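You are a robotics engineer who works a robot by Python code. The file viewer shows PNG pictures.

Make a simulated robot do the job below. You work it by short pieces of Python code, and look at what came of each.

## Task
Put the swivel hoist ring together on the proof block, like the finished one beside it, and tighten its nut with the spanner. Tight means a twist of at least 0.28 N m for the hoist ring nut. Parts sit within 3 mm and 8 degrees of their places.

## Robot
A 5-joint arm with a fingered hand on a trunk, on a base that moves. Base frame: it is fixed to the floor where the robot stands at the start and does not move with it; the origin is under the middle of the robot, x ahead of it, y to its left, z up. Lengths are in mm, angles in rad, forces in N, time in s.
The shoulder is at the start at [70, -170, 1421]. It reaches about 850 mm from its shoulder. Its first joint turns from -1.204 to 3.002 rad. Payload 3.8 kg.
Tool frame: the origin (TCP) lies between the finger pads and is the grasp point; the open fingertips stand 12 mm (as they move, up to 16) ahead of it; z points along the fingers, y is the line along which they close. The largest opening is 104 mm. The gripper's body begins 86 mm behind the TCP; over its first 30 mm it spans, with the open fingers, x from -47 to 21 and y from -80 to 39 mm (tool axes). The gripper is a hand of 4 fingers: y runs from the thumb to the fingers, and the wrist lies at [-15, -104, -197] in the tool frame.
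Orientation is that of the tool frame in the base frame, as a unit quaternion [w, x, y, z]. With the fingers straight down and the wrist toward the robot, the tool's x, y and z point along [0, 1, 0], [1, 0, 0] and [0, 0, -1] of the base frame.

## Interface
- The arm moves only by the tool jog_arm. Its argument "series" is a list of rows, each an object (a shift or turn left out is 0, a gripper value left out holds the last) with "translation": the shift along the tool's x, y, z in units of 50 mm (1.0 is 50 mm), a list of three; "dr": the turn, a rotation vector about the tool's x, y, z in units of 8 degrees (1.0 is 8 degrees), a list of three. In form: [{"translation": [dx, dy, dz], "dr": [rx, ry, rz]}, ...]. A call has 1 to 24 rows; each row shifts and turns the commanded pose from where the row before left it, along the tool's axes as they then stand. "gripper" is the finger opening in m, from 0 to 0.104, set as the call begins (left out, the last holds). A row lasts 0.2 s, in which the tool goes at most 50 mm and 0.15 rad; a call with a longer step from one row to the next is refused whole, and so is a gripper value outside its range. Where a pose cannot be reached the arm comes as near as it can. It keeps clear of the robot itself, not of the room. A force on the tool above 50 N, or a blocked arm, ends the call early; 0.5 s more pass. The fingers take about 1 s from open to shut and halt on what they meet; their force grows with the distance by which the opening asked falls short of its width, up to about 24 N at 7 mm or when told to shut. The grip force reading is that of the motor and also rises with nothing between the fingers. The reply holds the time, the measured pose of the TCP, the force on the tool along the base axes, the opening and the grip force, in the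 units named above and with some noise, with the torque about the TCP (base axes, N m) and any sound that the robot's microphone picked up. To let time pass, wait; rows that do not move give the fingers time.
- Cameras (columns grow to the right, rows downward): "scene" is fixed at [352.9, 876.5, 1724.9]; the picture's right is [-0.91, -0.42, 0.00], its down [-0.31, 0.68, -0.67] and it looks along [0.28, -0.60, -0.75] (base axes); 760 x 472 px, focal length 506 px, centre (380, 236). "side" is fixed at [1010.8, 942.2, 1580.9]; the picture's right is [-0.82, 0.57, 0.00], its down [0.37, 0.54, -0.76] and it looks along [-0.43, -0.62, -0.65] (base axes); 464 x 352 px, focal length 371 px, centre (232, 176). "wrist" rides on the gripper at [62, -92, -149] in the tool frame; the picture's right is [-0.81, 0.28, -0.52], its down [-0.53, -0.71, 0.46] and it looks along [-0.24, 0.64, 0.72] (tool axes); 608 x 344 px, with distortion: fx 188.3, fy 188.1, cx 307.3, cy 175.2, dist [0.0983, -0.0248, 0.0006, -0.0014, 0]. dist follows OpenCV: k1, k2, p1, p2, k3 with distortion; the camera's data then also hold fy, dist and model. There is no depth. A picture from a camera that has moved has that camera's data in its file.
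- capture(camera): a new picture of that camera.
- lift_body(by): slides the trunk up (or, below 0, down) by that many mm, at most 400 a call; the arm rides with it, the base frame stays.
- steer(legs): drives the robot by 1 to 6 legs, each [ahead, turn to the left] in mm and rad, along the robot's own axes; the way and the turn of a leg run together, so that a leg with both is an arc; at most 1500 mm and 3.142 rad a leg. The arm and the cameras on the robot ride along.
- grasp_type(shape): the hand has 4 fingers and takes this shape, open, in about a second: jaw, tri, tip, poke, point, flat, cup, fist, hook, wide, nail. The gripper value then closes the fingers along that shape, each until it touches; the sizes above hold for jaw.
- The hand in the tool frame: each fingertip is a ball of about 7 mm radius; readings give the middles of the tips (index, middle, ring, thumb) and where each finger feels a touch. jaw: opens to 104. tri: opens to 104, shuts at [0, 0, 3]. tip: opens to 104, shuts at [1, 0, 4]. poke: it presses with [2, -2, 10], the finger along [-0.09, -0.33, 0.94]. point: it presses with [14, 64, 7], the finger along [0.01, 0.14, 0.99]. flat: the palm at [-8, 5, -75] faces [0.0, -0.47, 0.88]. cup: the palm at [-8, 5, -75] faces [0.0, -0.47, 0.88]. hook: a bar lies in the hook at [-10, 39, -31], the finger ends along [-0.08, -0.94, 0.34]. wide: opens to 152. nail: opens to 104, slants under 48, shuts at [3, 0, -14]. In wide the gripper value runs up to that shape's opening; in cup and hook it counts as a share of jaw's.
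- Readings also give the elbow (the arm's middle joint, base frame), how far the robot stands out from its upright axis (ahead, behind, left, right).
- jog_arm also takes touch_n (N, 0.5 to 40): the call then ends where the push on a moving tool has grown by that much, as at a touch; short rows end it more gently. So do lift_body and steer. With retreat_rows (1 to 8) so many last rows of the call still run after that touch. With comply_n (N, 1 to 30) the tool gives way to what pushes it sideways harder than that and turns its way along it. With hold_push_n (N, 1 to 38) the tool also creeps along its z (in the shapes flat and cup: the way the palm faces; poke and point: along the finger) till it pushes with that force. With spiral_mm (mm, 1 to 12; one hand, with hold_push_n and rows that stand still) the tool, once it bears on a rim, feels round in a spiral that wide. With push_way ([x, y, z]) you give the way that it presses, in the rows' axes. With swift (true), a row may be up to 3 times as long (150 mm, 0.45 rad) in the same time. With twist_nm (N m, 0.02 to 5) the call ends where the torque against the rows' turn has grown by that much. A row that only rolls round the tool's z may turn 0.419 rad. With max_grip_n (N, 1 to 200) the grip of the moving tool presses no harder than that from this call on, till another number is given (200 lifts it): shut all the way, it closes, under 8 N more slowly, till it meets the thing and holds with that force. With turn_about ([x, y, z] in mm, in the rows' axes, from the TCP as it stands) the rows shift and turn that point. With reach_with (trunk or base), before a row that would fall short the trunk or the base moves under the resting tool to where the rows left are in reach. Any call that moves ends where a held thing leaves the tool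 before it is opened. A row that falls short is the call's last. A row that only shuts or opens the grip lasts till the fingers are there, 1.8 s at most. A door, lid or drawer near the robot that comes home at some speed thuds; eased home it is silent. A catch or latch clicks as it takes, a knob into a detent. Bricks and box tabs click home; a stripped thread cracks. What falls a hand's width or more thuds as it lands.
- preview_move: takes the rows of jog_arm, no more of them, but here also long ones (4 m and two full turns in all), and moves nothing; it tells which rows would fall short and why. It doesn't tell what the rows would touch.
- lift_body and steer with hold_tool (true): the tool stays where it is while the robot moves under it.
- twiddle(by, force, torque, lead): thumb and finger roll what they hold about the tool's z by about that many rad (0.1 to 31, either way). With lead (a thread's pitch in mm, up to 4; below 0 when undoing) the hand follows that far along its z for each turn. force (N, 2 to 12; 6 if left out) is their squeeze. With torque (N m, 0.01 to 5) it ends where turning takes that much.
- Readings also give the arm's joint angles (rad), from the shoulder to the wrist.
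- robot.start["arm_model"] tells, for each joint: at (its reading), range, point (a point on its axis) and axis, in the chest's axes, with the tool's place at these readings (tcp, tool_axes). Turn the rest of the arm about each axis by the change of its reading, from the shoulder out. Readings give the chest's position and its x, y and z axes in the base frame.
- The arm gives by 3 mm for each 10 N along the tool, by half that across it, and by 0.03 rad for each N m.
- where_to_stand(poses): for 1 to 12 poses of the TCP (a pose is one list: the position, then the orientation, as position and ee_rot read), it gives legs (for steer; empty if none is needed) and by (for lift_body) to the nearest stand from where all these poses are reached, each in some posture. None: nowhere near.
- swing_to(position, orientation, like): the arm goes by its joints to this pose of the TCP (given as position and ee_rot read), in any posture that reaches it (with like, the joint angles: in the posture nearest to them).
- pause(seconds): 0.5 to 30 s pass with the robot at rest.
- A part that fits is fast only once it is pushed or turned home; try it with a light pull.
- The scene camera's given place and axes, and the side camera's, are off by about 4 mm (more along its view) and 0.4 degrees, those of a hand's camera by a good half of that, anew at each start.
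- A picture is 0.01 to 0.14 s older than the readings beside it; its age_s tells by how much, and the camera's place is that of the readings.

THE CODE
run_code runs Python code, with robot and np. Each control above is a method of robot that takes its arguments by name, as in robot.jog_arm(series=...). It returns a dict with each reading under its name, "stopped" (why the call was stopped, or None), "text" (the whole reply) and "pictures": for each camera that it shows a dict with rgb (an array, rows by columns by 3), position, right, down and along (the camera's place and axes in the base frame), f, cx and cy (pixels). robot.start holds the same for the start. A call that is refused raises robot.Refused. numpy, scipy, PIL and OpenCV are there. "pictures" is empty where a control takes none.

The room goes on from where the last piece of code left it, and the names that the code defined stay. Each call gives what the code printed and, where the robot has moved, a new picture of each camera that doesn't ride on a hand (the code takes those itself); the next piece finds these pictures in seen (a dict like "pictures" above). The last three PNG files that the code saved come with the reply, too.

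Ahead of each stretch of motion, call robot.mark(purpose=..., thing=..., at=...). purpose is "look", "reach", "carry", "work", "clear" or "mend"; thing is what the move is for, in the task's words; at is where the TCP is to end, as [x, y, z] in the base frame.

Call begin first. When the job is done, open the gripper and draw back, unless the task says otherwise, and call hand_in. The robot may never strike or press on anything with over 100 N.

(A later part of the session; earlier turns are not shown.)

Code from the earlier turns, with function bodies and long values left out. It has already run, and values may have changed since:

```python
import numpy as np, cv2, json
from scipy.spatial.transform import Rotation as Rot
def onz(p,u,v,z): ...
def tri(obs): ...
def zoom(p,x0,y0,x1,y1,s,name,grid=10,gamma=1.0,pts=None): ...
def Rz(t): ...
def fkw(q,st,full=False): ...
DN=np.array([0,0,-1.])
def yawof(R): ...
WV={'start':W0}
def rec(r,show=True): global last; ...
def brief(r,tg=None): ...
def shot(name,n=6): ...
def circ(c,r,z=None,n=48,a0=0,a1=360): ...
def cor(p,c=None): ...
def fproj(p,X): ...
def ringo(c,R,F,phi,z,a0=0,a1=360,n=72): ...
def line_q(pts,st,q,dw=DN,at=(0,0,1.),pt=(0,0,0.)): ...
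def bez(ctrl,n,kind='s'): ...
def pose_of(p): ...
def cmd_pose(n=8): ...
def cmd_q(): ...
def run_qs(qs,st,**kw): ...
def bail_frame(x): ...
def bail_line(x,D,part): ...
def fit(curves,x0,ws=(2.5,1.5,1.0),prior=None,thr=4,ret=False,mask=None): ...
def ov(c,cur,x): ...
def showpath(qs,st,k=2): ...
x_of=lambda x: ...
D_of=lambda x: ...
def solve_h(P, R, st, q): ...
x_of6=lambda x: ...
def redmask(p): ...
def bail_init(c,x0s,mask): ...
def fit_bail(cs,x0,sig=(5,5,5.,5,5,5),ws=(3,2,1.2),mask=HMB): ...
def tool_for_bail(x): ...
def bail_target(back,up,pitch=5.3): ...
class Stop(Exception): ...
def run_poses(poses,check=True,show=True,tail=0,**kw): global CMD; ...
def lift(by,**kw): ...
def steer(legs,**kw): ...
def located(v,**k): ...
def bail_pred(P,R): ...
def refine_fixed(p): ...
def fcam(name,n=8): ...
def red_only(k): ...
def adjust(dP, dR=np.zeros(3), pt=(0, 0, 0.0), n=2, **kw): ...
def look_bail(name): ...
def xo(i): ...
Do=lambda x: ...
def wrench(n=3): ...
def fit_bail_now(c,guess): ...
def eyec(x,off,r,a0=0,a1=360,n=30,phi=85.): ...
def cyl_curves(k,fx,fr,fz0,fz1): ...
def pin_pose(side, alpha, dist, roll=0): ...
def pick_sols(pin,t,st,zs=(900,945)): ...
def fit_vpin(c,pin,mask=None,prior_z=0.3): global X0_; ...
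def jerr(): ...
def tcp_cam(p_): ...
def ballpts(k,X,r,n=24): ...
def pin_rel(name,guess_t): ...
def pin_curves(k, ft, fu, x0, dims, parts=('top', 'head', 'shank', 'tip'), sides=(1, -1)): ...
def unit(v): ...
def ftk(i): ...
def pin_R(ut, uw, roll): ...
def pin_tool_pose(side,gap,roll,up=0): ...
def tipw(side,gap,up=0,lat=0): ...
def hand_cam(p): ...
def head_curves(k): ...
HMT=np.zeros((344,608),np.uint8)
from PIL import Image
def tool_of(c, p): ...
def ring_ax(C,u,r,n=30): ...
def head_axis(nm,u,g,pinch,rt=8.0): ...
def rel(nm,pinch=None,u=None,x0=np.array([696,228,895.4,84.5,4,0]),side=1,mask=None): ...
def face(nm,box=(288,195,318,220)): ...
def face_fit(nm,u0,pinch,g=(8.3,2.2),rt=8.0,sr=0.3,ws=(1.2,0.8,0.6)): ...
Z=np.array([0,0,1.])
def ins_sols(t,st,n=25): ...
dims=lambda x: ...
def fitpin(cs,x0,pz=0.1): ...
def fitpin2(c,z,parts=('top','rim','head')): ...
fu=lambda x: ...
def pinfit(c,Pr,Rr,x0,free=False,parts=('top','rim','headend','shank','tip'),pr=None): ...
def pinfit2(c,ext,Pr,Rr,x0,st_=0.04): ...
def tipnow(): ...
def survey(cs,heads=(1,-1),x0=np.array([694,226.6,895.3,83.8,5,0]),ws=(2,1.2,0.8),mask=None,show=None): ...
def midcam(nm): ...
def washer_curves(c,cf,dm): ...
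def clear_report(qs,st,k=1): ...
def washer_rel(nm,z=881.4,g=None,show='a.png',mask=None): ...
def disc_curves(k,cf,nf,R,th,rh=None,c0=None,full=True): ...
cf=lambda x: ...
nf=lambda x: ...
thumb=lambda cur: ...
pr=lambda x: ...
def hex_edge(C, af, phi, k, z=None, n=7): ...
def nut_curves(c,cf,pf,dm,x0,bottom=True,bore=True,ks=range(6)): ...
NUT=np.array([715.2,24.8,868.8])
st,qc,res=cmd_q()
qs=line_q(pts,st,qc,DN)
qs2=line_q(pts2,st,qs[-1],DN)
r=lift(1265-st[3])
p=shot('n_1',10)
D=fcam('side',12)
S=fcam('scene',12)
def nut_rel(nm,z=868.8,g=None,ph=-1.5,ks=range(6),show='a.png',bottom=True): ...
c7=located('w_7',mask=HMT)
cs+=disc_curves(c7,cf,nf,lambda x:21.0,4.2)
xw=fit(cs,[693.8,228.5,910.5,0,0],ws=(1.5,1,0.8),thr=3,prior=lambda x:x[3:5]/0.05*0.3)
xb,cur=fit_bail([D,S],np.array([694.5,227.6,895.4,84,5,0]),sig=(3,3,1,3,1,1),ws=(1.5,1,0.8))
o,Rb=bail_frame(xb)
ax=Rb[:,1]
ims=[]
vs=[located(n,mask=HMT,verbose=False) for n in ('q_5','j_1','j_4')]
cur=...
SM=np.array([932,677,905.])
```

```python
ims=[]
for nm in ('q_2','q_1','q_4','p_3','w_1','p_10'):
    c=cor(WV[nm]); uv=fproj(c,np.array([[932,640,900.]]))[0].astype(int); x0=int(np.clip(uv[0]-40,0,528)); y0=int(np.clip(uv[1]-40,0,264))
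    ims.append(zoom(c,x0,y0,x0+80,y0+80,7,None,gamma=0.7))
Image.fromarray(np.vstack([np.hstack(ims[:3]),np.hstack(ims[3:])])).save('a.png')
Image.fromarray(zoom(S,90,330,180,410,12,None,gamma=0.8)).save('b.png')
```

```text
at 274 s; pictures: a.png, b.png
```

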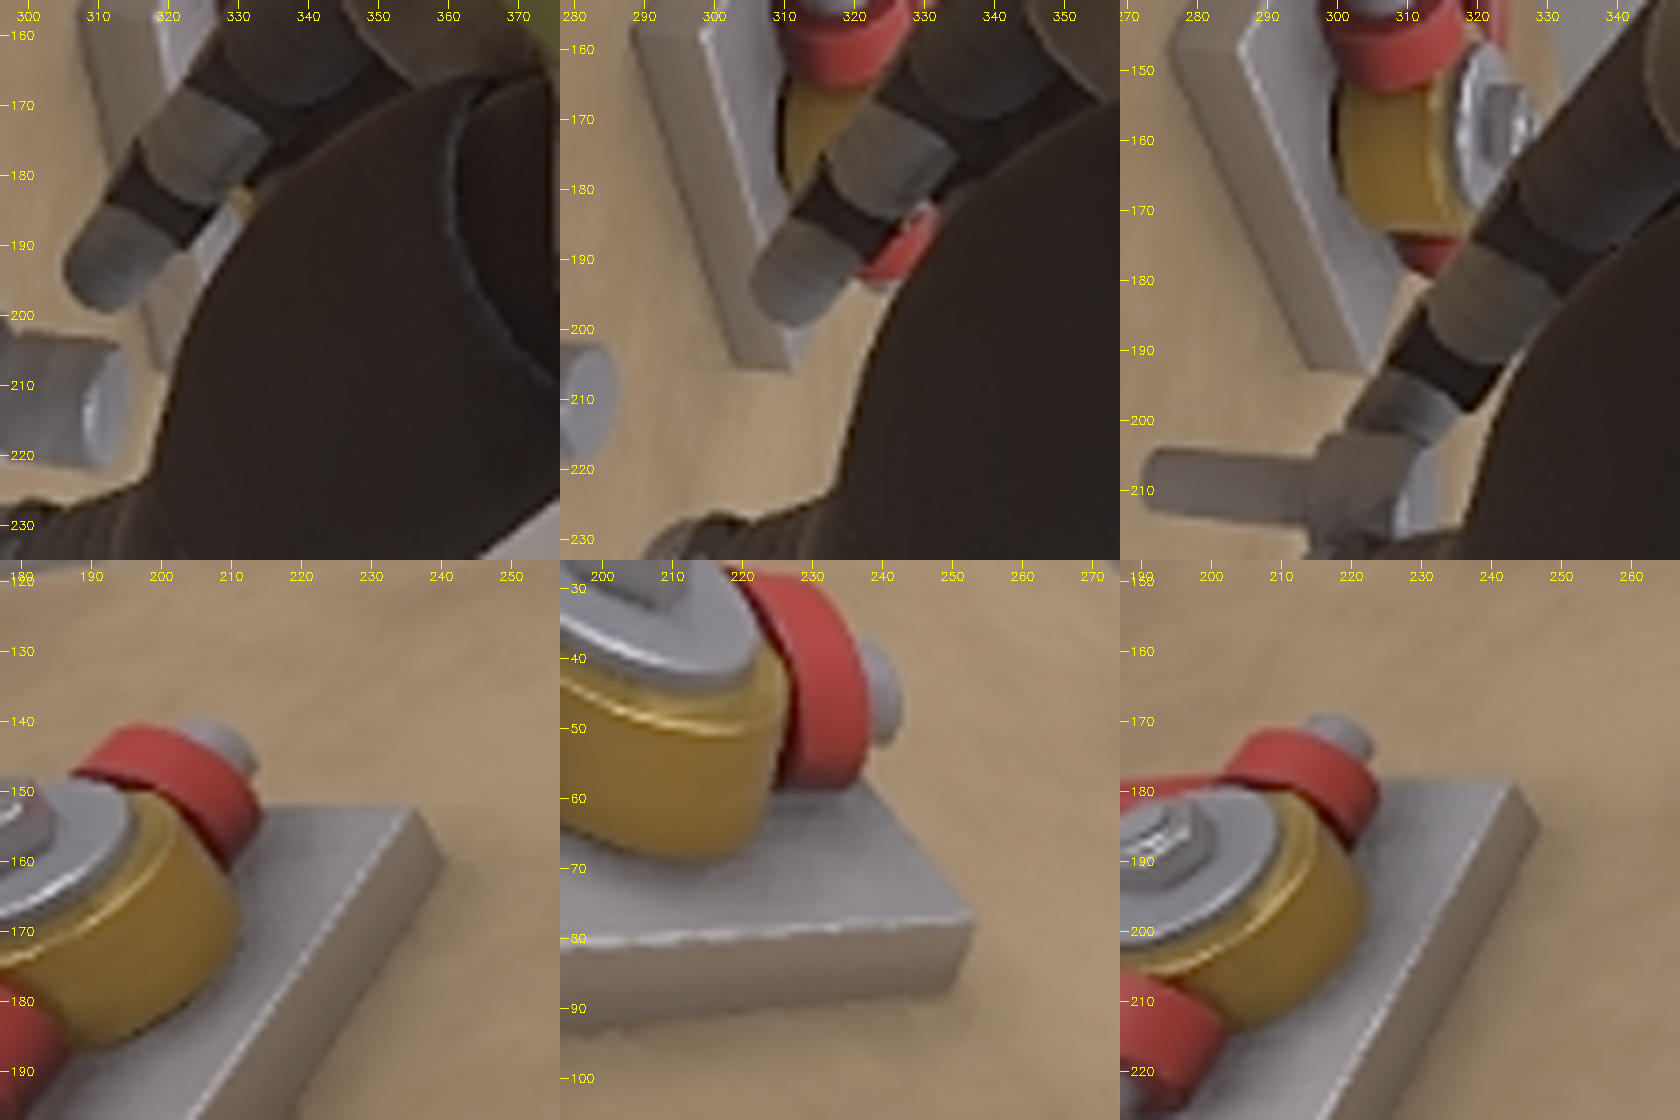

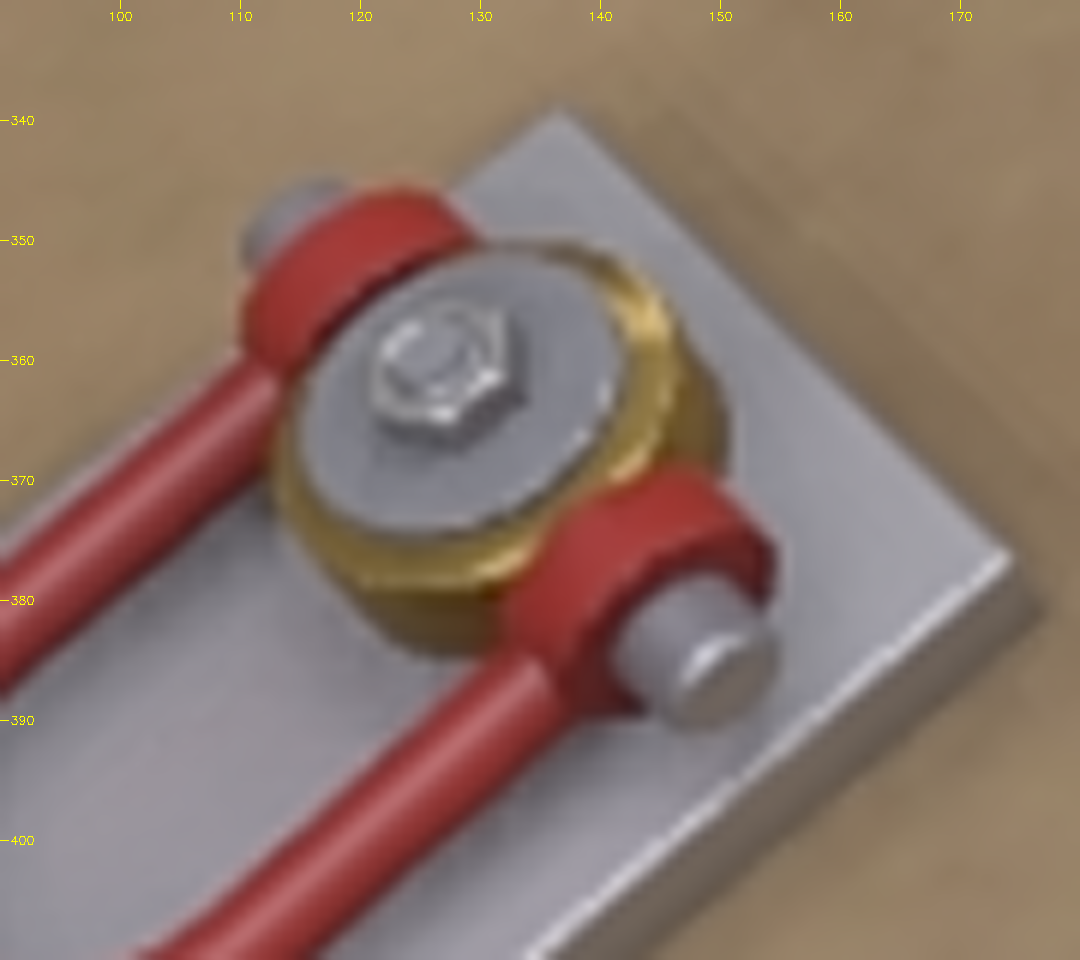

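```python
c=cor(WV['p_10']); 
g=tri([(S,127.5,362.5),(c,191,190.0)]) if False else None
C1=onz(S,128.2,362.7,906); C2=onz(c,191.5,190.5,906); print(C1,C2)
for z in (900,905,910,915): print(z,onz(S,128.2,362.7,z),onz(c,191.5,190.5,z))
```

```text
[929.69 682.04 906.  ] [934.11 695.35 906.  ]
900 [933.94 680.6  900.  ] [940.67 701.16 900.  ]
905 [930.4 681.8 905. ] [935.2  696.32 905.  ]
910 [926.86 683.01 910.  ] [929.73 691.48 910.  ]
915 [923.31 684.21 915.  ] [924.25 686.63 915.  ]
at 274 s; pictures: none, as the robot has not moved
```

```python
def stack_fit(cs,C0,zt0,phi,free=True,nut=False):
    cur=[]
    for i,c in enumerate(cs):
        cam=np.array(c['position']); av=np.degrees(np.arctan2(cam[1]-C0[1],cam[0]-C0[0]))
        o_=(lambda x,i=i:x[7+3*i:10+3*i])
        cur+=[(c,lambda x,av=av,o_=o_:ringo(x[:2]+o_(x)[:2],27.8,25.8,phi,x[2]-24+o_(x)[2],av-60,av+60,30)),
              (c,lambda x,av=av,o_=o_:ringo(x[:2]+o_(x)[:2],27.5,25.6,phi,x[2]-0.5+o_(x)[2],av-110,av-70,8)),
              (c,lambda x,av=av,o_=o_:ringo(x[:2]+o_(x)[:2],27.5,25.6,phi,x[2]-0.5+o_(x)[2],av+70,av+110,8))]
        cur+=disc_curves(c,lambda x,o_=o_:x[:3]+x[3:6]+o_(x),lambda x:Z,lambda x:x[6],4.2)
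    x=fit(cur,np.r_[C0,zt0,0,0,5,21.2,np.zeros(3*len(cs))],ws=(2.5,1.5,1,0.8),thr=3,prior=lambda x:np.r_[x[7:]/1.5*0.5,x[3:5]/1.0*0.3]); print('  body',x[:3],'washer mid rel',x[3:7])
    return x,cur
cs=[S]+[midcam(n) for n in ('p_10','p_3','w_1','q_4')]
xs_,cur=stack_fit(cs,np.array([924.,685.]),907,0)
ims=[]
for c in cs:
    uv=fproj(c,np.array([[924,685,902.]]))[0].astype(int); x0=int(np.clip(uv[0]-30,0,528)); y0=int(np.clip(uv[1]-30,0,400))
    ims.append(zoom(c,x0,y0,x0+60,y0+60,7,None,gamma=0.7,pts=ov(c,cur,xs_)))
cs=[S,D,c7]
xo_,cur=stack_fit(cs,np.array([693.8,229.]),907.5,86)
for c in cs:
    uv=fproj(c,np.array([[694,228.5,902.]]))[0].astype(int); x0=uv[0]-30; y0=uv[1]-30
    ims.append(zoom(c,x0,y0,x0+60,y0+60,7,None,gamma=0.7,pts=ov(c,cur,xo_)))
Image.fromarray(np.vstack([np.hstack(ims[:4]),np.hstack(ims[4:])])).save('a.png')
xb7,cur=fit_bail([c7],np.array([694.4,230.5,895.4,84.7,5,0]),sig=(3,3,0.3,3,0.5,0.5),ws=(2,1.2,0.8),mask=HMT)
```

```text
fit [925.57 684.23 905.7   -1.29  -0.09   9.19  20.91  -1.    -0.2   -0.09   1.48  -0.08  -1.3    0.21  -0.01  -0.46   0.1    0.05   0.82  -0.27   0.25   0.65] n 407 med 0.17
  body [925.57 684.23 905.7 ] washer mid rel [-1.29 -0.09  9.19 20.91]
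fit [693.04 230.42 909.63  -0.11  -0.51   6.32  20.55   0.1    0.19   0.11   2.21   0.11  -0.01  -0.6   -0.34  -0.11] n 287 med 0.18
  body [693.04 230.42 909.63] washer mid rel [-0.11 -0.51  6.32 20.55]
fit [693.88 231.28 895.44  84.49   3.97   0.02] n 164 med 0.18
at 274 s; pictures: a.png
```

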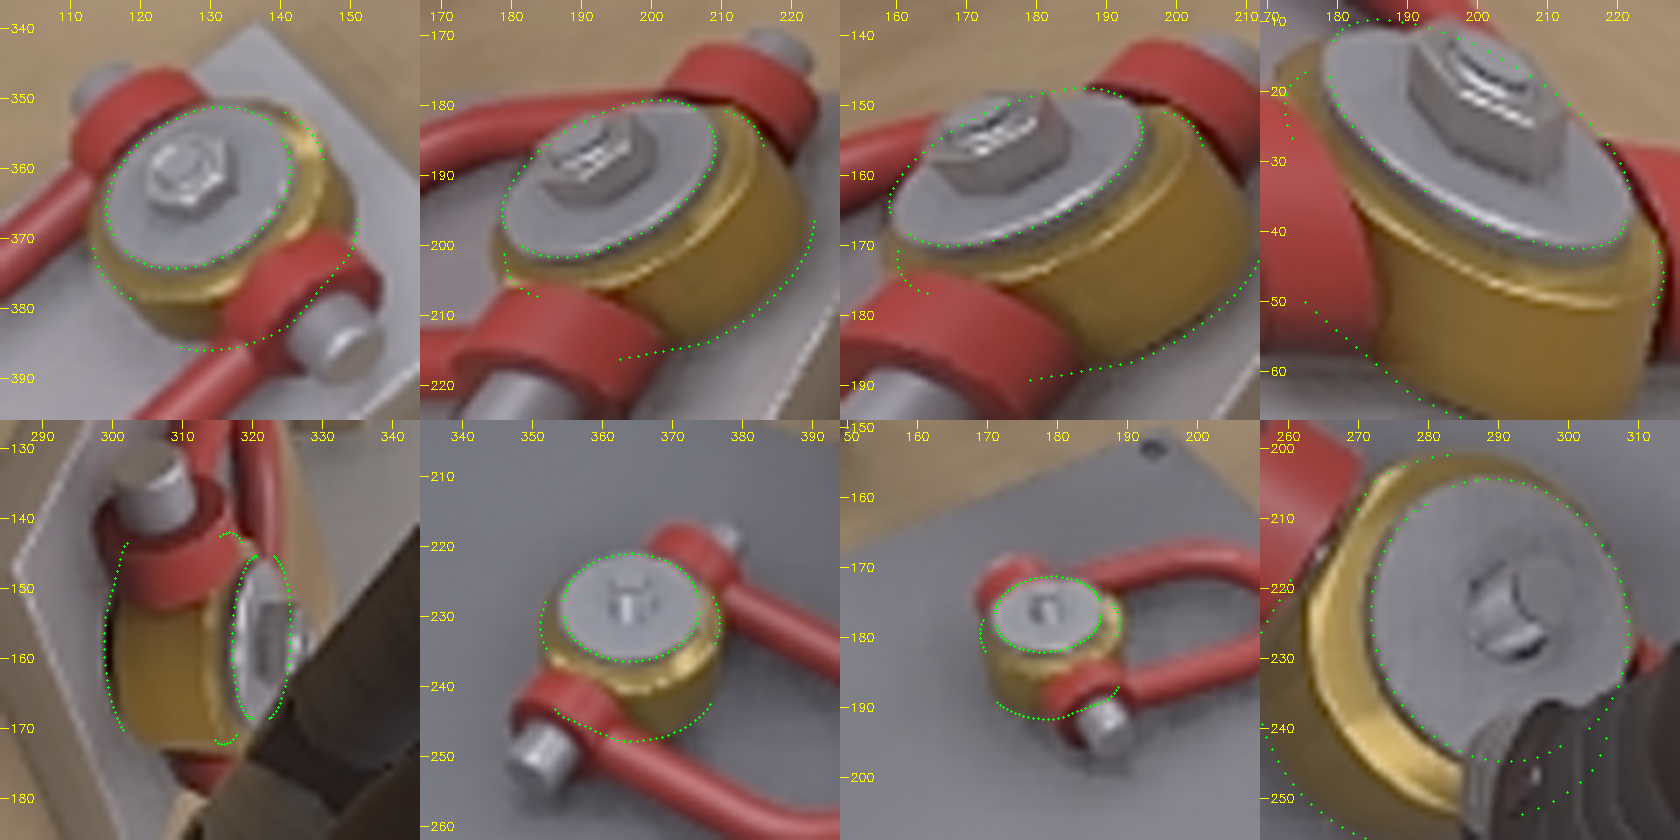

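```python
CMD=list(cmd_pose(8))
st,qc,res=cmd_q(); P,R=fkw(qc,st); print(res,P)
d=R@np.array([-1.6-0.3,1.24+0.6,0])*0.9; zo=P[2]-910.0
pts=[P+0.4*d-5*Z,P+0.85*d-14*Z]+[np.r_[(P+d)[:2],z+zo] for z in (886,879.5)]
qs=line_q(pts,st,qc,DN)
pts=[np.r_[(P+d)[:2],z+zo] for z in (876,873.8,872.3,871,869.8,868.6,867.6)]
qs+=line_q(pts,st,qs[-1],DN)
r=run_qs(qs,st,touch_n=2.5)
p=shot('n_2',10); print(r['fingertips'])
t,xn=nut_rel('n_2',ks=(0,1,2,3,4,5))
```

```text
[-0.1  -0.14  0.05  0.26 -0.04  0.11] [714.13  25.87 909.36]
t 276.9 P [713.1  23.1 871.3] yaw -58.2 z [-0.002, -0.001, -1.0] F [0.0, -0.4, 1.2] T [-0.03, 0.0, -0.01] grip 35.9/0.0 h 1267.6 stop stopped in row 9: the force on the tool changed by as much as was asked; the commanded pose now lies on the row's line, as far along as the tool got err [-0.37 -0.64 -1.06] [-0.0, 0.002, -0.006]
   > touch: [[3.4, 25.3, 12.4], -, -, -]
   > joints allow a turn about the tool's z of: [0.0, 0.0]
   > stopped in row 9: the force on the tool changed by as much as was asked; the commanded pose now lies on the row's line, as far along as the tool got
[[0.2, 24.2, 4.7], [-8.2, -3.2, -46.3], [-25.4, -7.7, -55.1], [-0.3, -25.2, 3.2]]
fit [713.9   25.43  -0.63  18.23   6.4 ] n 77 med 0.13
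nut top centre in tool [ 1.92 -1.55  2.5 ] flat vs pinch -2.4 pic-tcp [ 1.71 -0.89 -0.01]
at 277 s; pictures: scene, side, a.png
```

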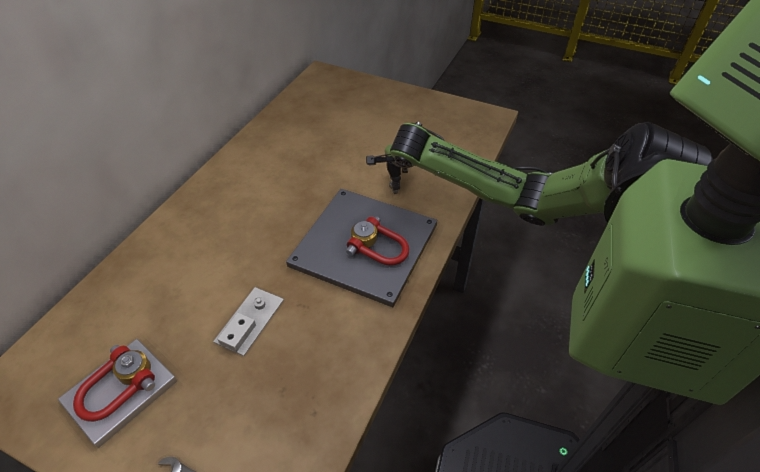

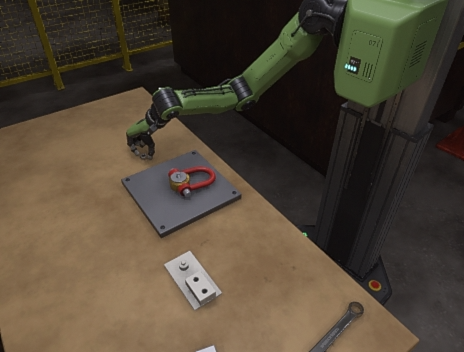

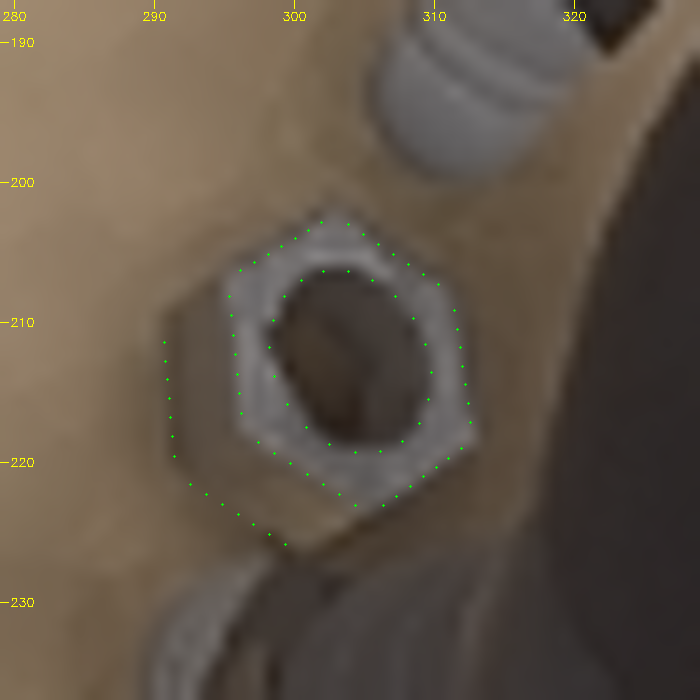

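```python
st,qc,res=cmd_q(); P,R=fkw(qc,st); print(res)
qs=line_q([P+R@np.array([1.3,-0.4,0])],st,qc,DN)
r=run_qs(qs,st,gripper=0.0,max_grip_n=8,tail=6); print(r['fingertips'])
p=shot('n_3',8)
Image.fromarray(np.hstack([zoom(WV[n],275,180,335,250,11,None,gamma=0.6) for n in ('n_2','n_3')])).save('a.png')
```

```text
[ 0.2   0.29 -0.12 -0.58  0.05 -0.23]
t 278.8 P [714.9  24.  873.5] yaw -57.7 z [0.002, -0.001, -1.0] F [0.7, 0.2, 2.0] T [-0.04, 0.0, 0.0] grip 13.7/7.8 h 1267.6 stop None err [ 0.34 -1.06  1.27] [-0.001, -0.002, 0.002]
   > mean force: [0.28, -0.68, 2.32]
   > touch: [[1.5, 10.2, 6.1], -, -, [0.5, -11.3, 3.1]]
   > joints allow a turn about the tool's z of: [0.0, 0.0]
[[1.1, 12.5, 3.9], [-8.0, -3.7, -53.1], [-25.2, -7.6, -61.2], [-0.3, -15.9, 3.1]]
at 279 s; pictures: scene, side, a.png
```

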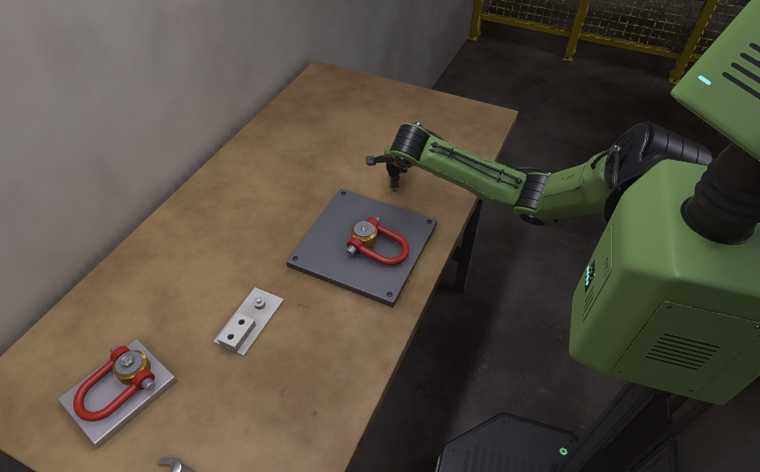

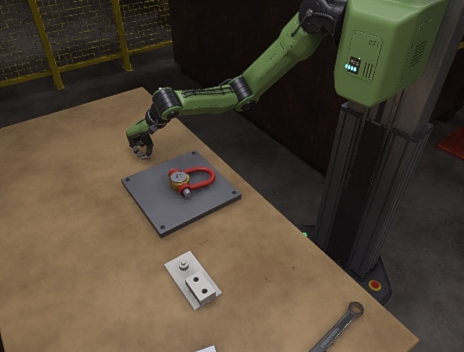

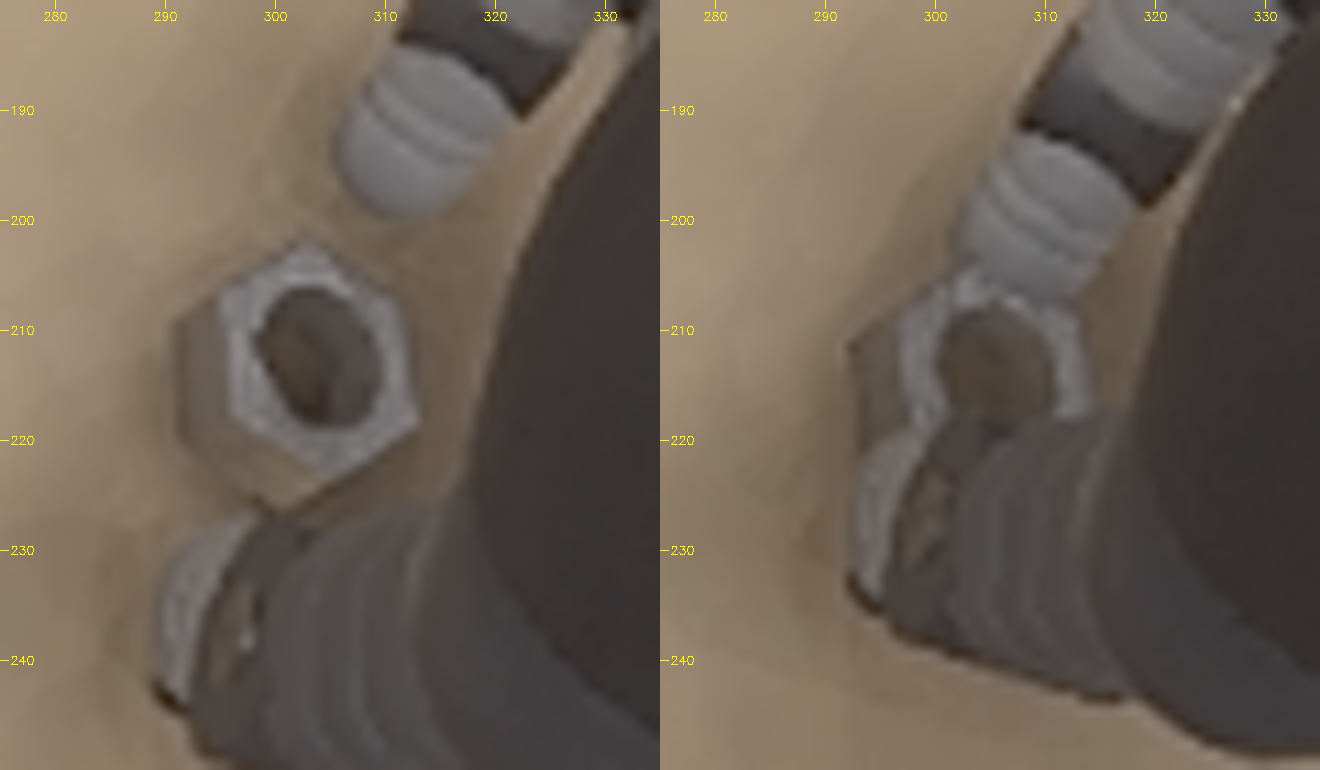

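```python
st,qc,res=cmd_q(); P,R=fkw(qc,st)
NT=np.array([0.3,-1.8,2.5])
a0=P+R@NT; aF=np.array([693.7,228.3,949.0])
pts=[a0+z*Z for z in (2,7,15)]+bez([a0+15*Z,a0+[-3,15,105],aF+[3,-35,15],aF],9,'l')
pts=pts[:-1]+[pts[-2]+0.6*(aF-pts[-2]),pts[-2]+0.9*(aF-pts[-2]),aF]
qs=line_q(pts,st,qc,DN,(0,0,1.),NT); showpath(qs,st,1)
assert min(x[2] for x in pts if x[1]>120)>945
robot.mark(purpose='carry',thing='nut',at=[693.7,228.3,932.])
r=run_qs(qs,st); print(r['fingertips'])
p=shot('n_4',10); D=fcam('side',12); S=fcam('scene',12)
Image.fromarray(zoom(p,255,175,335,265,10,None,gamma=0.7)).save('a.png')
```

```text
P [714.  25. 874.] z [ 0.  0. -1.] yaw -58 q [ 0.29  0.58  1.61 -1.6   1.06] elb [ 370.   76. 1005.]
  P [714.  25. 879.] z [ 0. -0. -1.] yaw -58 q [ 0.3   0.58  1.62 -1.62  1.07] elb [ 372.   75. 1006.]
  P [714.  25. 887.] z [ 0. -0. -1.] yaw -59 q [ 0.31  0.59  1.63 -1.65  1.07] elb [ 375.   75. 1008.]
  P [713.  33. 912.] z [ 0. -0. -1.] yaw -59 q [ 0.34  0.59  1.69 -1.74  1.06] elb [ 382.   75. 1012.]
  P [711.  50. 932.] z [ 0. -0. -1.] yaw -57 q [ 0.35  0.58  1.76 -1.8   1.02] elb [ 387.   79. 1011.]
  P [709.  73. 946.] z [-0. -0. -1.] yaw -52 q [ 0.36  0.55  1.83 -1.84  0.95] elb [ 389.   87. 1008.]
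  P [707.  97. 955.] z [-0. -0. -1.] yaw -47 q [ 0.36  0.51  1.9  -1.85  0.87] elb [ 390.   98. 1002.]
  P [704. 123. 959.] z [-0. -0. -1.] yaw -40 q [ 0.36  0.47  1.95 -1.86  0.78] elb [390. 112. 995.]
  P [702. 149. 961.] z [-0. -0. -1.] yaw -34 q [ 0.35  0.42  2.   -1.85  0.69] elb [389. 127. 988.]
  P [700. 176. 961.] z [-0. -0. -1.] yaw -27 q [ 0.35  0.36  2.03 -1.84  0.59] elb [388. 145. 980.]
  P [698. 202. 958.] z [ 0. -0. -1.] yaw -21 q [ 0.34  0.3   2.05 -1.82  0.49] elb [385. 164. 973.]
  P [696. 217. 954.] z [ 0. -0. -1.] yaw -17 q [ 0.33  0.27  2.06 -1.8   0.43] elb [382. 175. 968.]
  P [696. 225. 952.] z [ 0.  0. -1.] yaw -15 q [ 0.33  0.25  2.06 -1.79  0.4 ] elb [380. 181. 966.]
  P [695. 228. 952.] z [ 0.  0. -1.] yaw -14 q [ 0.33  0.24  2.06 -1.79  0.39] elb [380. 183. 965.]
t 281.9 P [696.  227.4 952.1] yaw -14.4 z [-0.002, -0.001, -1.0] F [0.2, -0.8, 0.8] T [-0.01, -0.02, -0.02] grip 13.6/7.6 h 1267.6 stop None err [ 0.63 -0.16  0.6 ] [-0.001, 0.002, 0.001]
   > touch: [[1.2, 8.1, 3.9], -, -, [0.5, -11.4, 2.7]]
   > joints allow a turn about the tool's z of: [0.0, 0.0]
[[1.1, 12.5, 3.9], [-8.2, -3.0, -58.3], [-25.1, -5.3, -65.0], [-0.3, -15.9, 3.1]]
at 282 s; pictures: scene, side, a.png
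```

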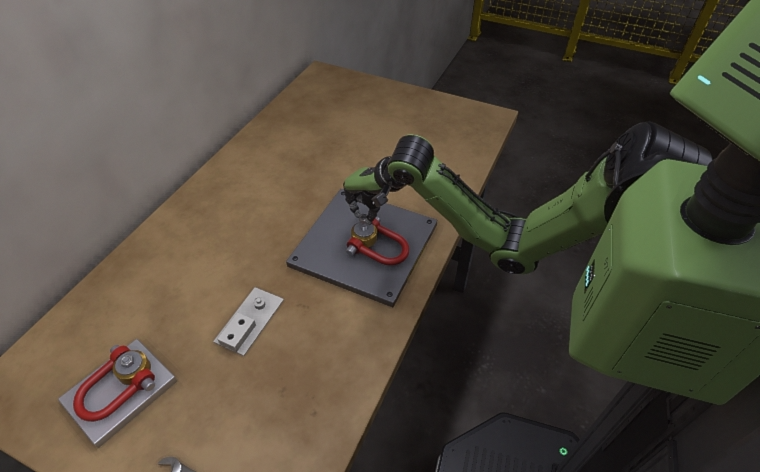

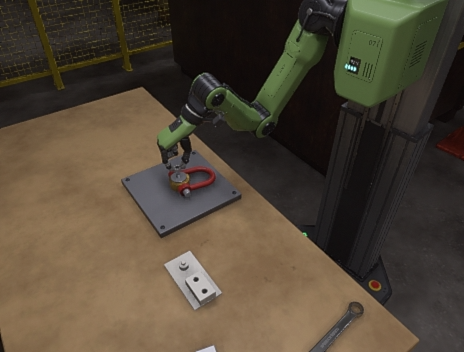

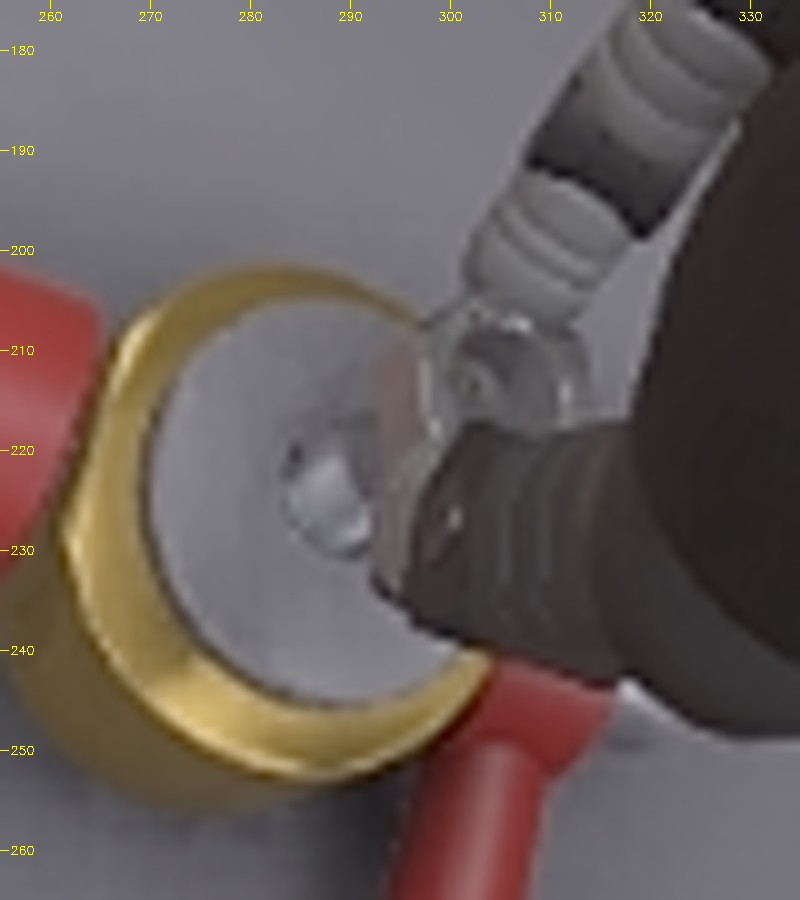

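```python
p=WV['n_4']; c=located('n_4',mask=HMT); Pt,Rt=tool_of(c,p); print('tool',Pt,'read',pose_of(p)[0])
def nut_in_hand(nm,zt=2.5):
    p=WV[nm]; k=cor(tcp_cam(p)); Pr,Rr=pose_of(p); yw=yawof(Rr)
    cfn=lambda x:Pr+Rr@np.array([x[0],x[1],zt]); x0=np.array([0.3,-1.8,yw-1])
    cur=nut_curves(k,cfn,lambda x:x[2],lambda x:(18.25,9.6,6.42),x0,ks=(1,2,5))
    cur=cur[:-1]+[(k,lambda x:circ(cfn(x),6.42,n=16,a0=yw-70,a1=yw+120))]
    x=fit(cur,x0,ws=(2,1.2,0.8),thr=3,prior=lambda x:(x[2]-x0[2])/5*0.3); return x,zoom(k,285,195,325,235,12,None,gamma=0.6,pts=ov(k,cur,x))
x3,i3=nut_in_hand('n_3'); x4,i4=nut_in_hand('n_4')
cam=np.array(c['position']); av=np.degrees(np.arctan2(cam[1]-228.5,cam[0]-693.8))
curS=[(c,lambda x:circ([x[0],x[1],914.0],7.0,n=16,a0=av-80,a1=av+60)),(c,lambda x:circ([x[0],x[1],913.7],20.9,n=30,a0=av-150,a1=av+60))]
xs=fit(curS,[693.8,228.5],ws=(2,1.2,0.8),thr=3)
nut=Pt+Rt@np.array([(x3[0]+x4[0])/2,(x3[1]+x4[1])/2,2.5]); print('nut',nut)
ims=[i3,i4,zoom(c,265,200,315,250,10,None,gamma=0.6,pts=np.vstack([ov(c,curS,xs),fproj(c,circ([693.8,228.5,926.5],4.9,n=16))]))[:480]]
Image.fromarray(np.hstack(ims)).save('a.png'); ims=[]
for k in (S,D):
    uv=fproj(k,nut[None])[0].astype(int)
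    pts=np.vstack([fproj(k,np.vstack([hex_edge(nut-[0,0,dz],18.5,yawof(Rt),j,n=3) for j in range(6)])) for dz in (0,9.6)]+[fproj(k,circ([693.8,228.5,926.5],4.9,n=12))])
    ims.append(np.vstack([zoom(k,uv[0]-15,uv[1]-10,uv[0]+15,uv[1]+18,18,None,gamma=0.8),zoom(k,uv[0]-15,uv[1]-10,uv[0]+15,uv[1]+18,18,None,gamma=0.8,pts=pts)]))
Image.fromarray(np.hstack(ims)).save('b.png')
```

```text
n_4 shift [-0.91  1.95 -0.55] turn [ 6.89  2.58 -0.65] n [54, 44, 26, 0, 40, 0, 0, 0] med 0.14
tool [695.69 228.21 951.51] read [696.  227.4 952.1]
fit [ -0.19  -2.06 -57.84] n 42 med 0.12
fit [  0.36  -1.97 -21.54] n 34 med 0.09
fit [693.28 229.55] n 34 med 0.16
nut [693.75 228.8  949.01]
at 282 s; pictures: a.png, b.png
```

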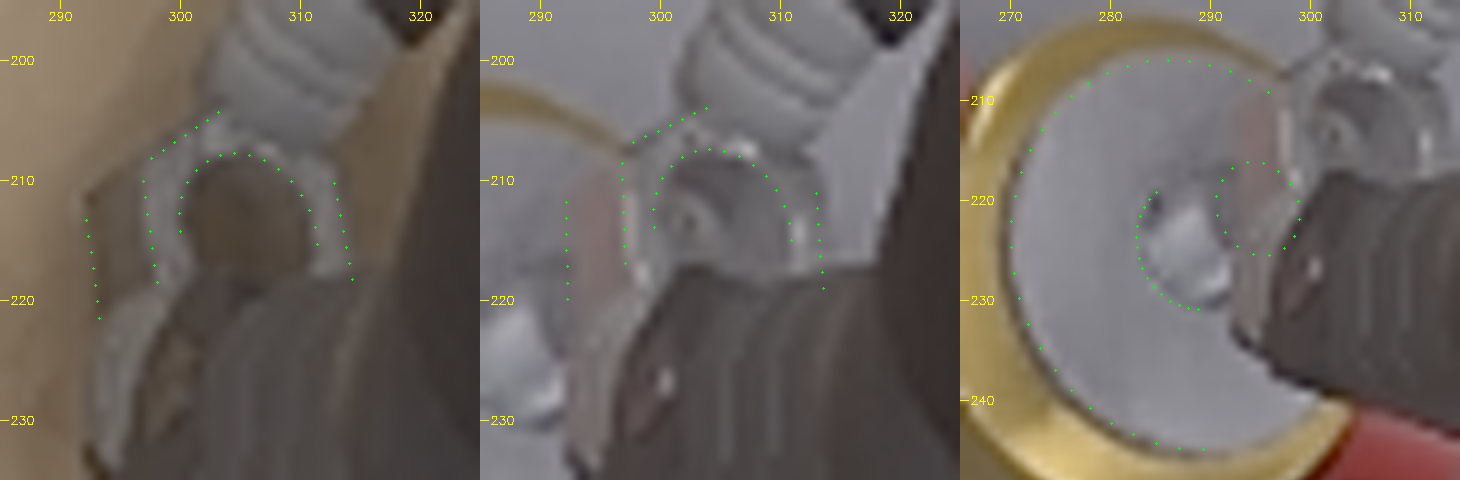

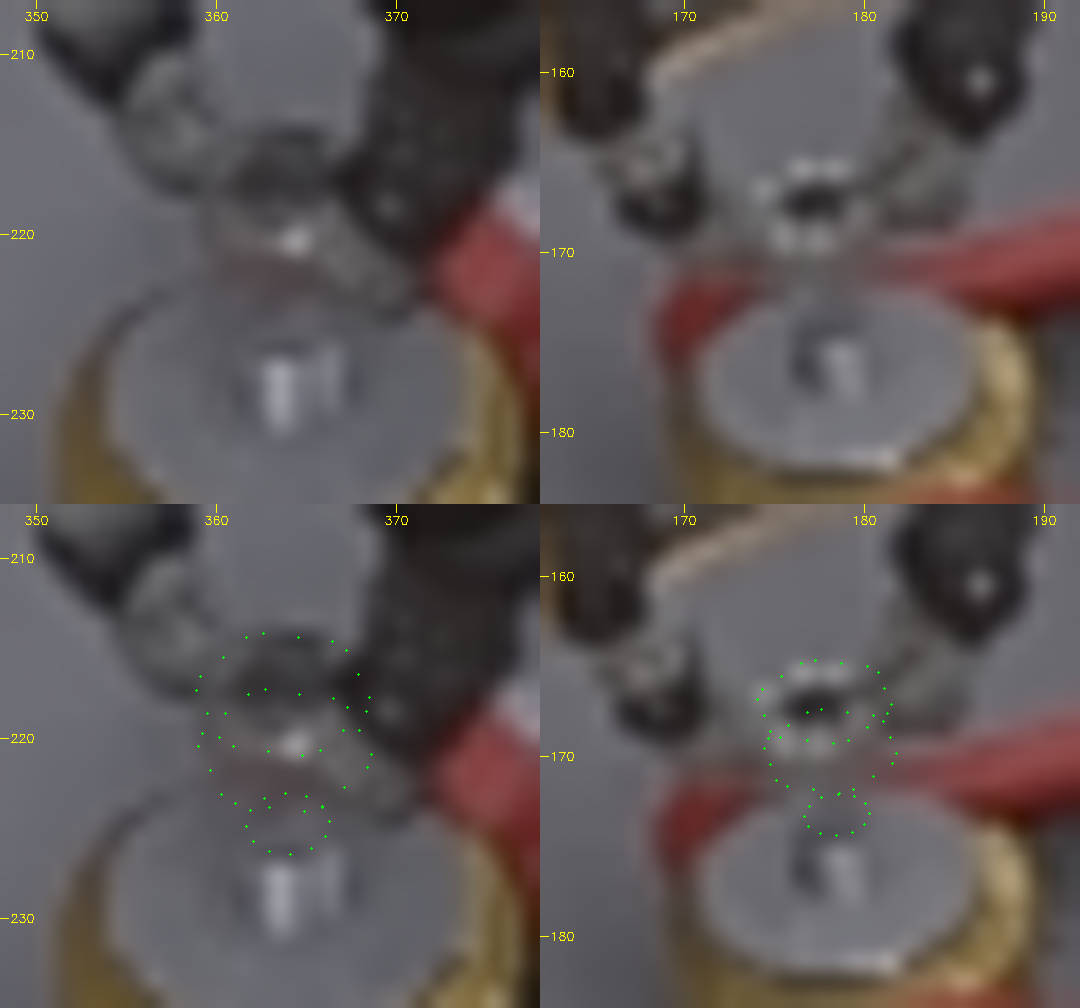

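```python
st,qc,res=cmd_q(); P,R=fkw(qc,st); a0=P+R@NT
d=np.array([-0.6,0,0])
pts=[a0+d*min(1,z/6)-z*Z for z in (3,7,10.5,12.5,14,15.5,17,18.5,20,21.5,23)]
qs=line_q(pts,st,qc,DN,(0,0,1.),NT)
r=run_qs(qs,st,touch_n=3.0); print(r['fingertips'])
p=shot('n_5',10); D=fcam('side',12); S=fcam('scene',12)
ims=[zoom(p,275,185,335,245,9,None,gamma=0.6)]
for k in (S,D):
    uv=fproj(k,np.array([[693.8,228.5,928.]]))[0].astype(int); ims.append(zoom(k,uv[0]-15,uv[1]-15,uv[0]+15,uv[1]+15,18,None,gamma=0.8))
Image.fromarray(np.hstack(ims)).save('a.png')
```

```text
t 284.1 P [695.3 227.2 936.1] yaw -14.4 z [0.0, 0.0, -1.0] F [1.0, 0.1, 1.6] T [-0.02, -0.01, -0.04] grip 13.0/7.9 h 1267.6 stop stopped in row 8: the force on the tool changed by as much as was asked; the commanded pose now lies on the row's line, as far along as the tool got err [ 0.46 -0.66 -0.06] [-0.0, -0.0, -0.004]
   > touch: [[1.1, 7.6, 4.0], -, -, [0.3, -10.7, 3.2]]
   > joints allow a turn about the tool's z of: [0.0, 0.0]
   > stopped in row 8: the force on the tool changed by as much as was asked; the commanded pose now lies on the row's line, as far along as the tool got
[[1.1, 12.5, 3.9], [-8.2, -3.0, -58.3], [-25.1, -5.3, -65.0], [-0.3, -15.9, 3.1]]
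at 284 s; pictures: scene, side, a.png
```

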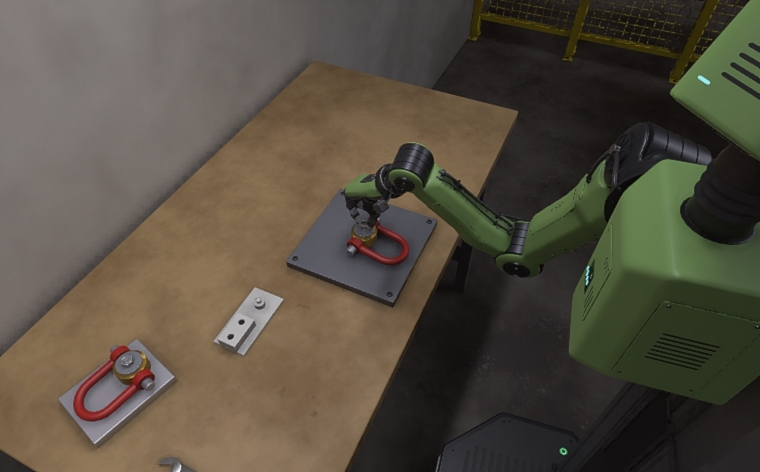

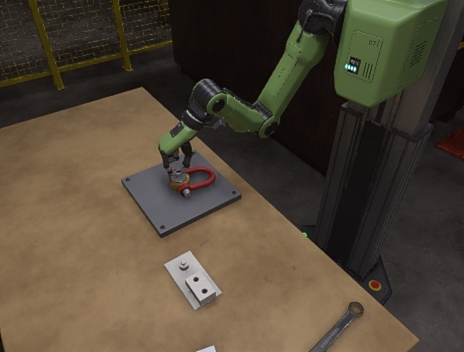

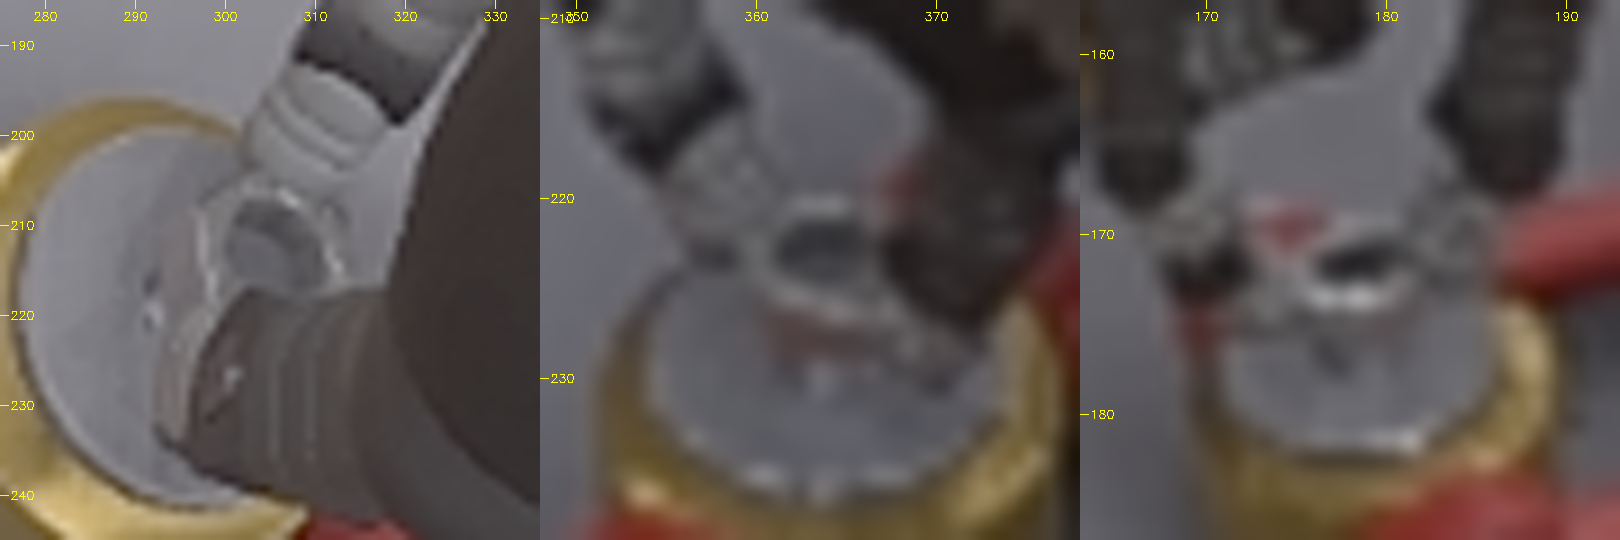

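```python
p=shot('n_6',20)
c=located('n_6',mask=HMT); Pt,Rt=tool_of(c,p); print('tool',Pt,'read',pose_of(p)[0])
def nut3(C,Rn,af=18.25,h=9.6,rb=6.42):
    out=[]
    for dz in (0,h):
        for j in range(6): out.append(C+(hex_edge([0,0,-dz],af,0,j,n=5))@Rn.T)
    out.append(C+circ([0,0,0],rb,n=24)@Rn.T); return out
def nutR(yaw,tx,ty): # tx about the pinch line, ty across it
    return Rz(np.radians(yaw))@Rot.from_rotvec(np.radians([tx,ty,0])).as_matrix()
yw=yawof(Rt); piv=Pt+Rt@np.array([0.3,-2.0,3.5])
ims=[zoom(WV['n_4'],285,195,325,235,12,None,gamma=0.8,grid=0),zoom(c,285,195,325,235,12,None,gamma=0.8,grid=0)]
for tx in (0,10,20,-10):
    Rn=nutR(yw,tx,0); C=piv+Rn@[0,0,1.0]
    ims.append(zoom(c,285,195,325,235,12,None,gamma=0.8,grid=0,pts=fproj(c,np.vstack(nut3(C,Rn)[:6]+nut3(C,Rn)[-1:]))))
im=np.vstack([np.hstack(ims[:3]),np.hstack(ims[3:])]).astype(np.float32); im=np.clip((im-60)*2.2,0,255).astype(np.uint8)
Image.fromarray(im).save('a.png')
cam=np.array(c['position']); av=np.degrees(np.arctan2(cam[1]-228.5,cam[0]-693.8))
curS=[(c,lambda x:circ([x[0],x[1],913.7],20.9,n=30,a0=av-110,a1=av+60))]
xs=fit(curS,[693.8,228.5],ws=(2,1.2,0.8),thr=3); print(piv)
```

```text
n_6 shift [-2.1   1.33  0.03] turn [10.08 -6.08  6.14] n [42, 43, 28, 0, 40, 0, 0, 0] med 0.15
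tool [693.31 228.26 935.76] read [695.3 227.2 936.1]
fit [691.97 228.78] n 26 med 0.12
[691.46 229.07 932.25]
at 284 s; pictures: a.png
```

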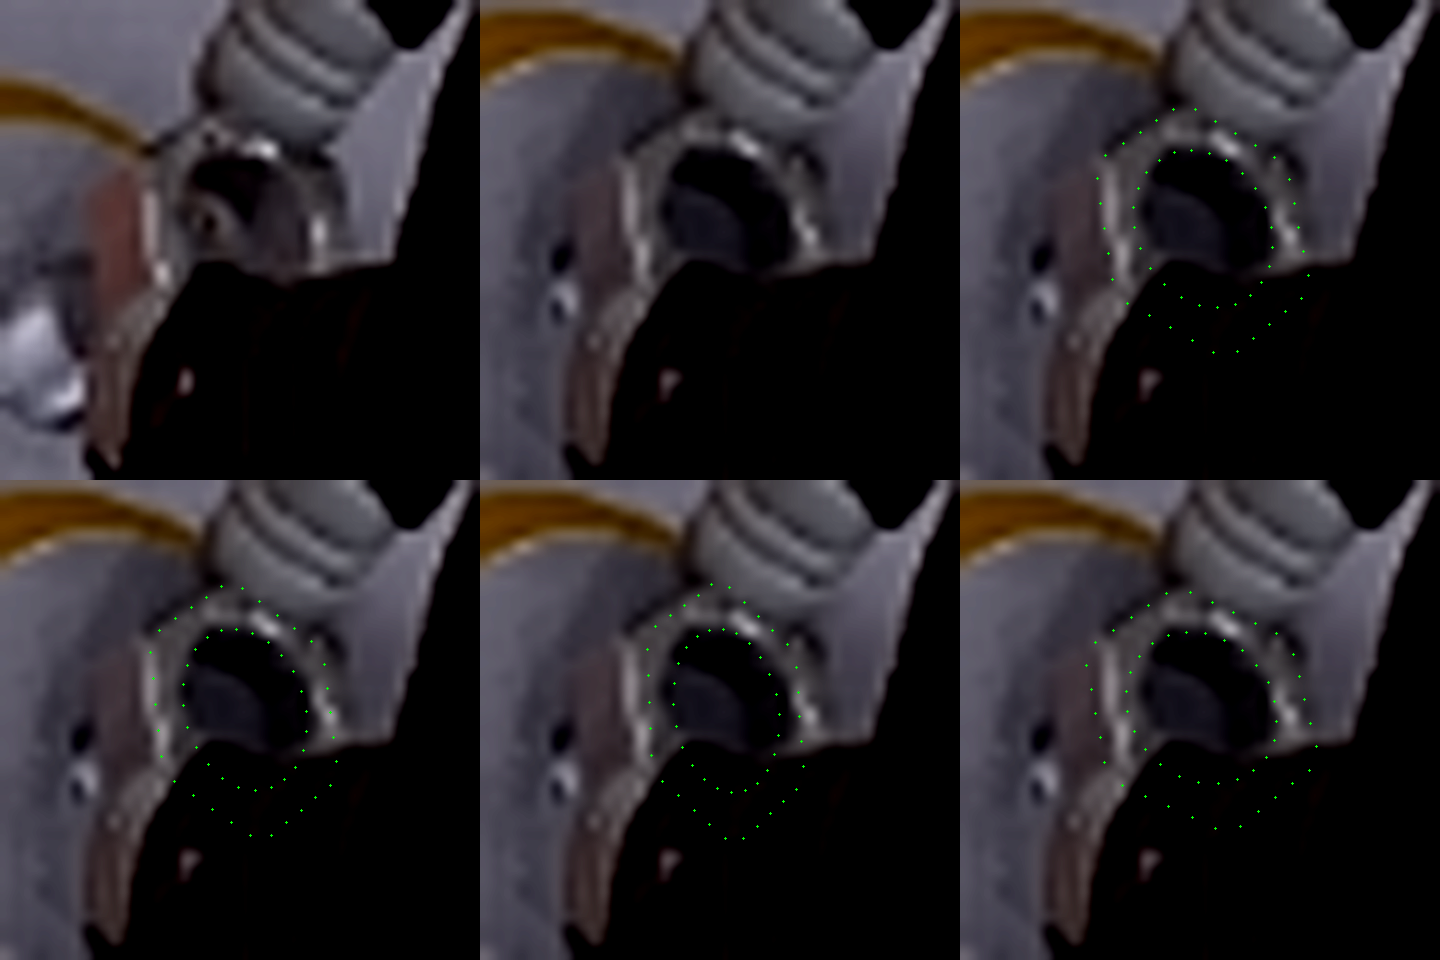

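```python
robot.mark(purpose='work',thing='nut',at=[695.,227.5,926.])
r=rec(robot.twiddle(by=12.6,force=6,torque=0.06,lead=1.75),False); brief(r); print(r['fingertips'])
p=shot('n_7',12); D=fcam('side',12); S=fcam('scene',12)
def trio(p,name='a.png',zc=925.):
    ims=[zoom(p,275,185,335,245,9,None,gamma=0.7)]
    for k in (S,D):
        uv=fproj(k,np.array([[693.8,228.5,zc]]))[0].astype(int); ims.append(zoom(k,uv[0]-15,uv[1]-15,uv[0]+15,uv[1]+15,18,None,gamma=0.8))
    Image.fromarray(np.hstack(ims)).save(name)
trio(p)
```

```text
t 318.2 P [695.1 228.1 932.9] yaw -14.2 z [0.0, 0.003, -1.0] F [0.1, -0.5, -0.7] T [-0.02, 0.0, -0.02] grip 20.8/0.1 h 1267.6 stop None
   > fingers rolled: 12.671
   > strokes: 17
[[6.6, 15.8, 3.6], [-8.2, -3.3, -51.4], [-24.8, -6.3, -59.2], [-5.8, -19.5, 3.1]]
at 318 s; pictures: scene, side, a.png
```

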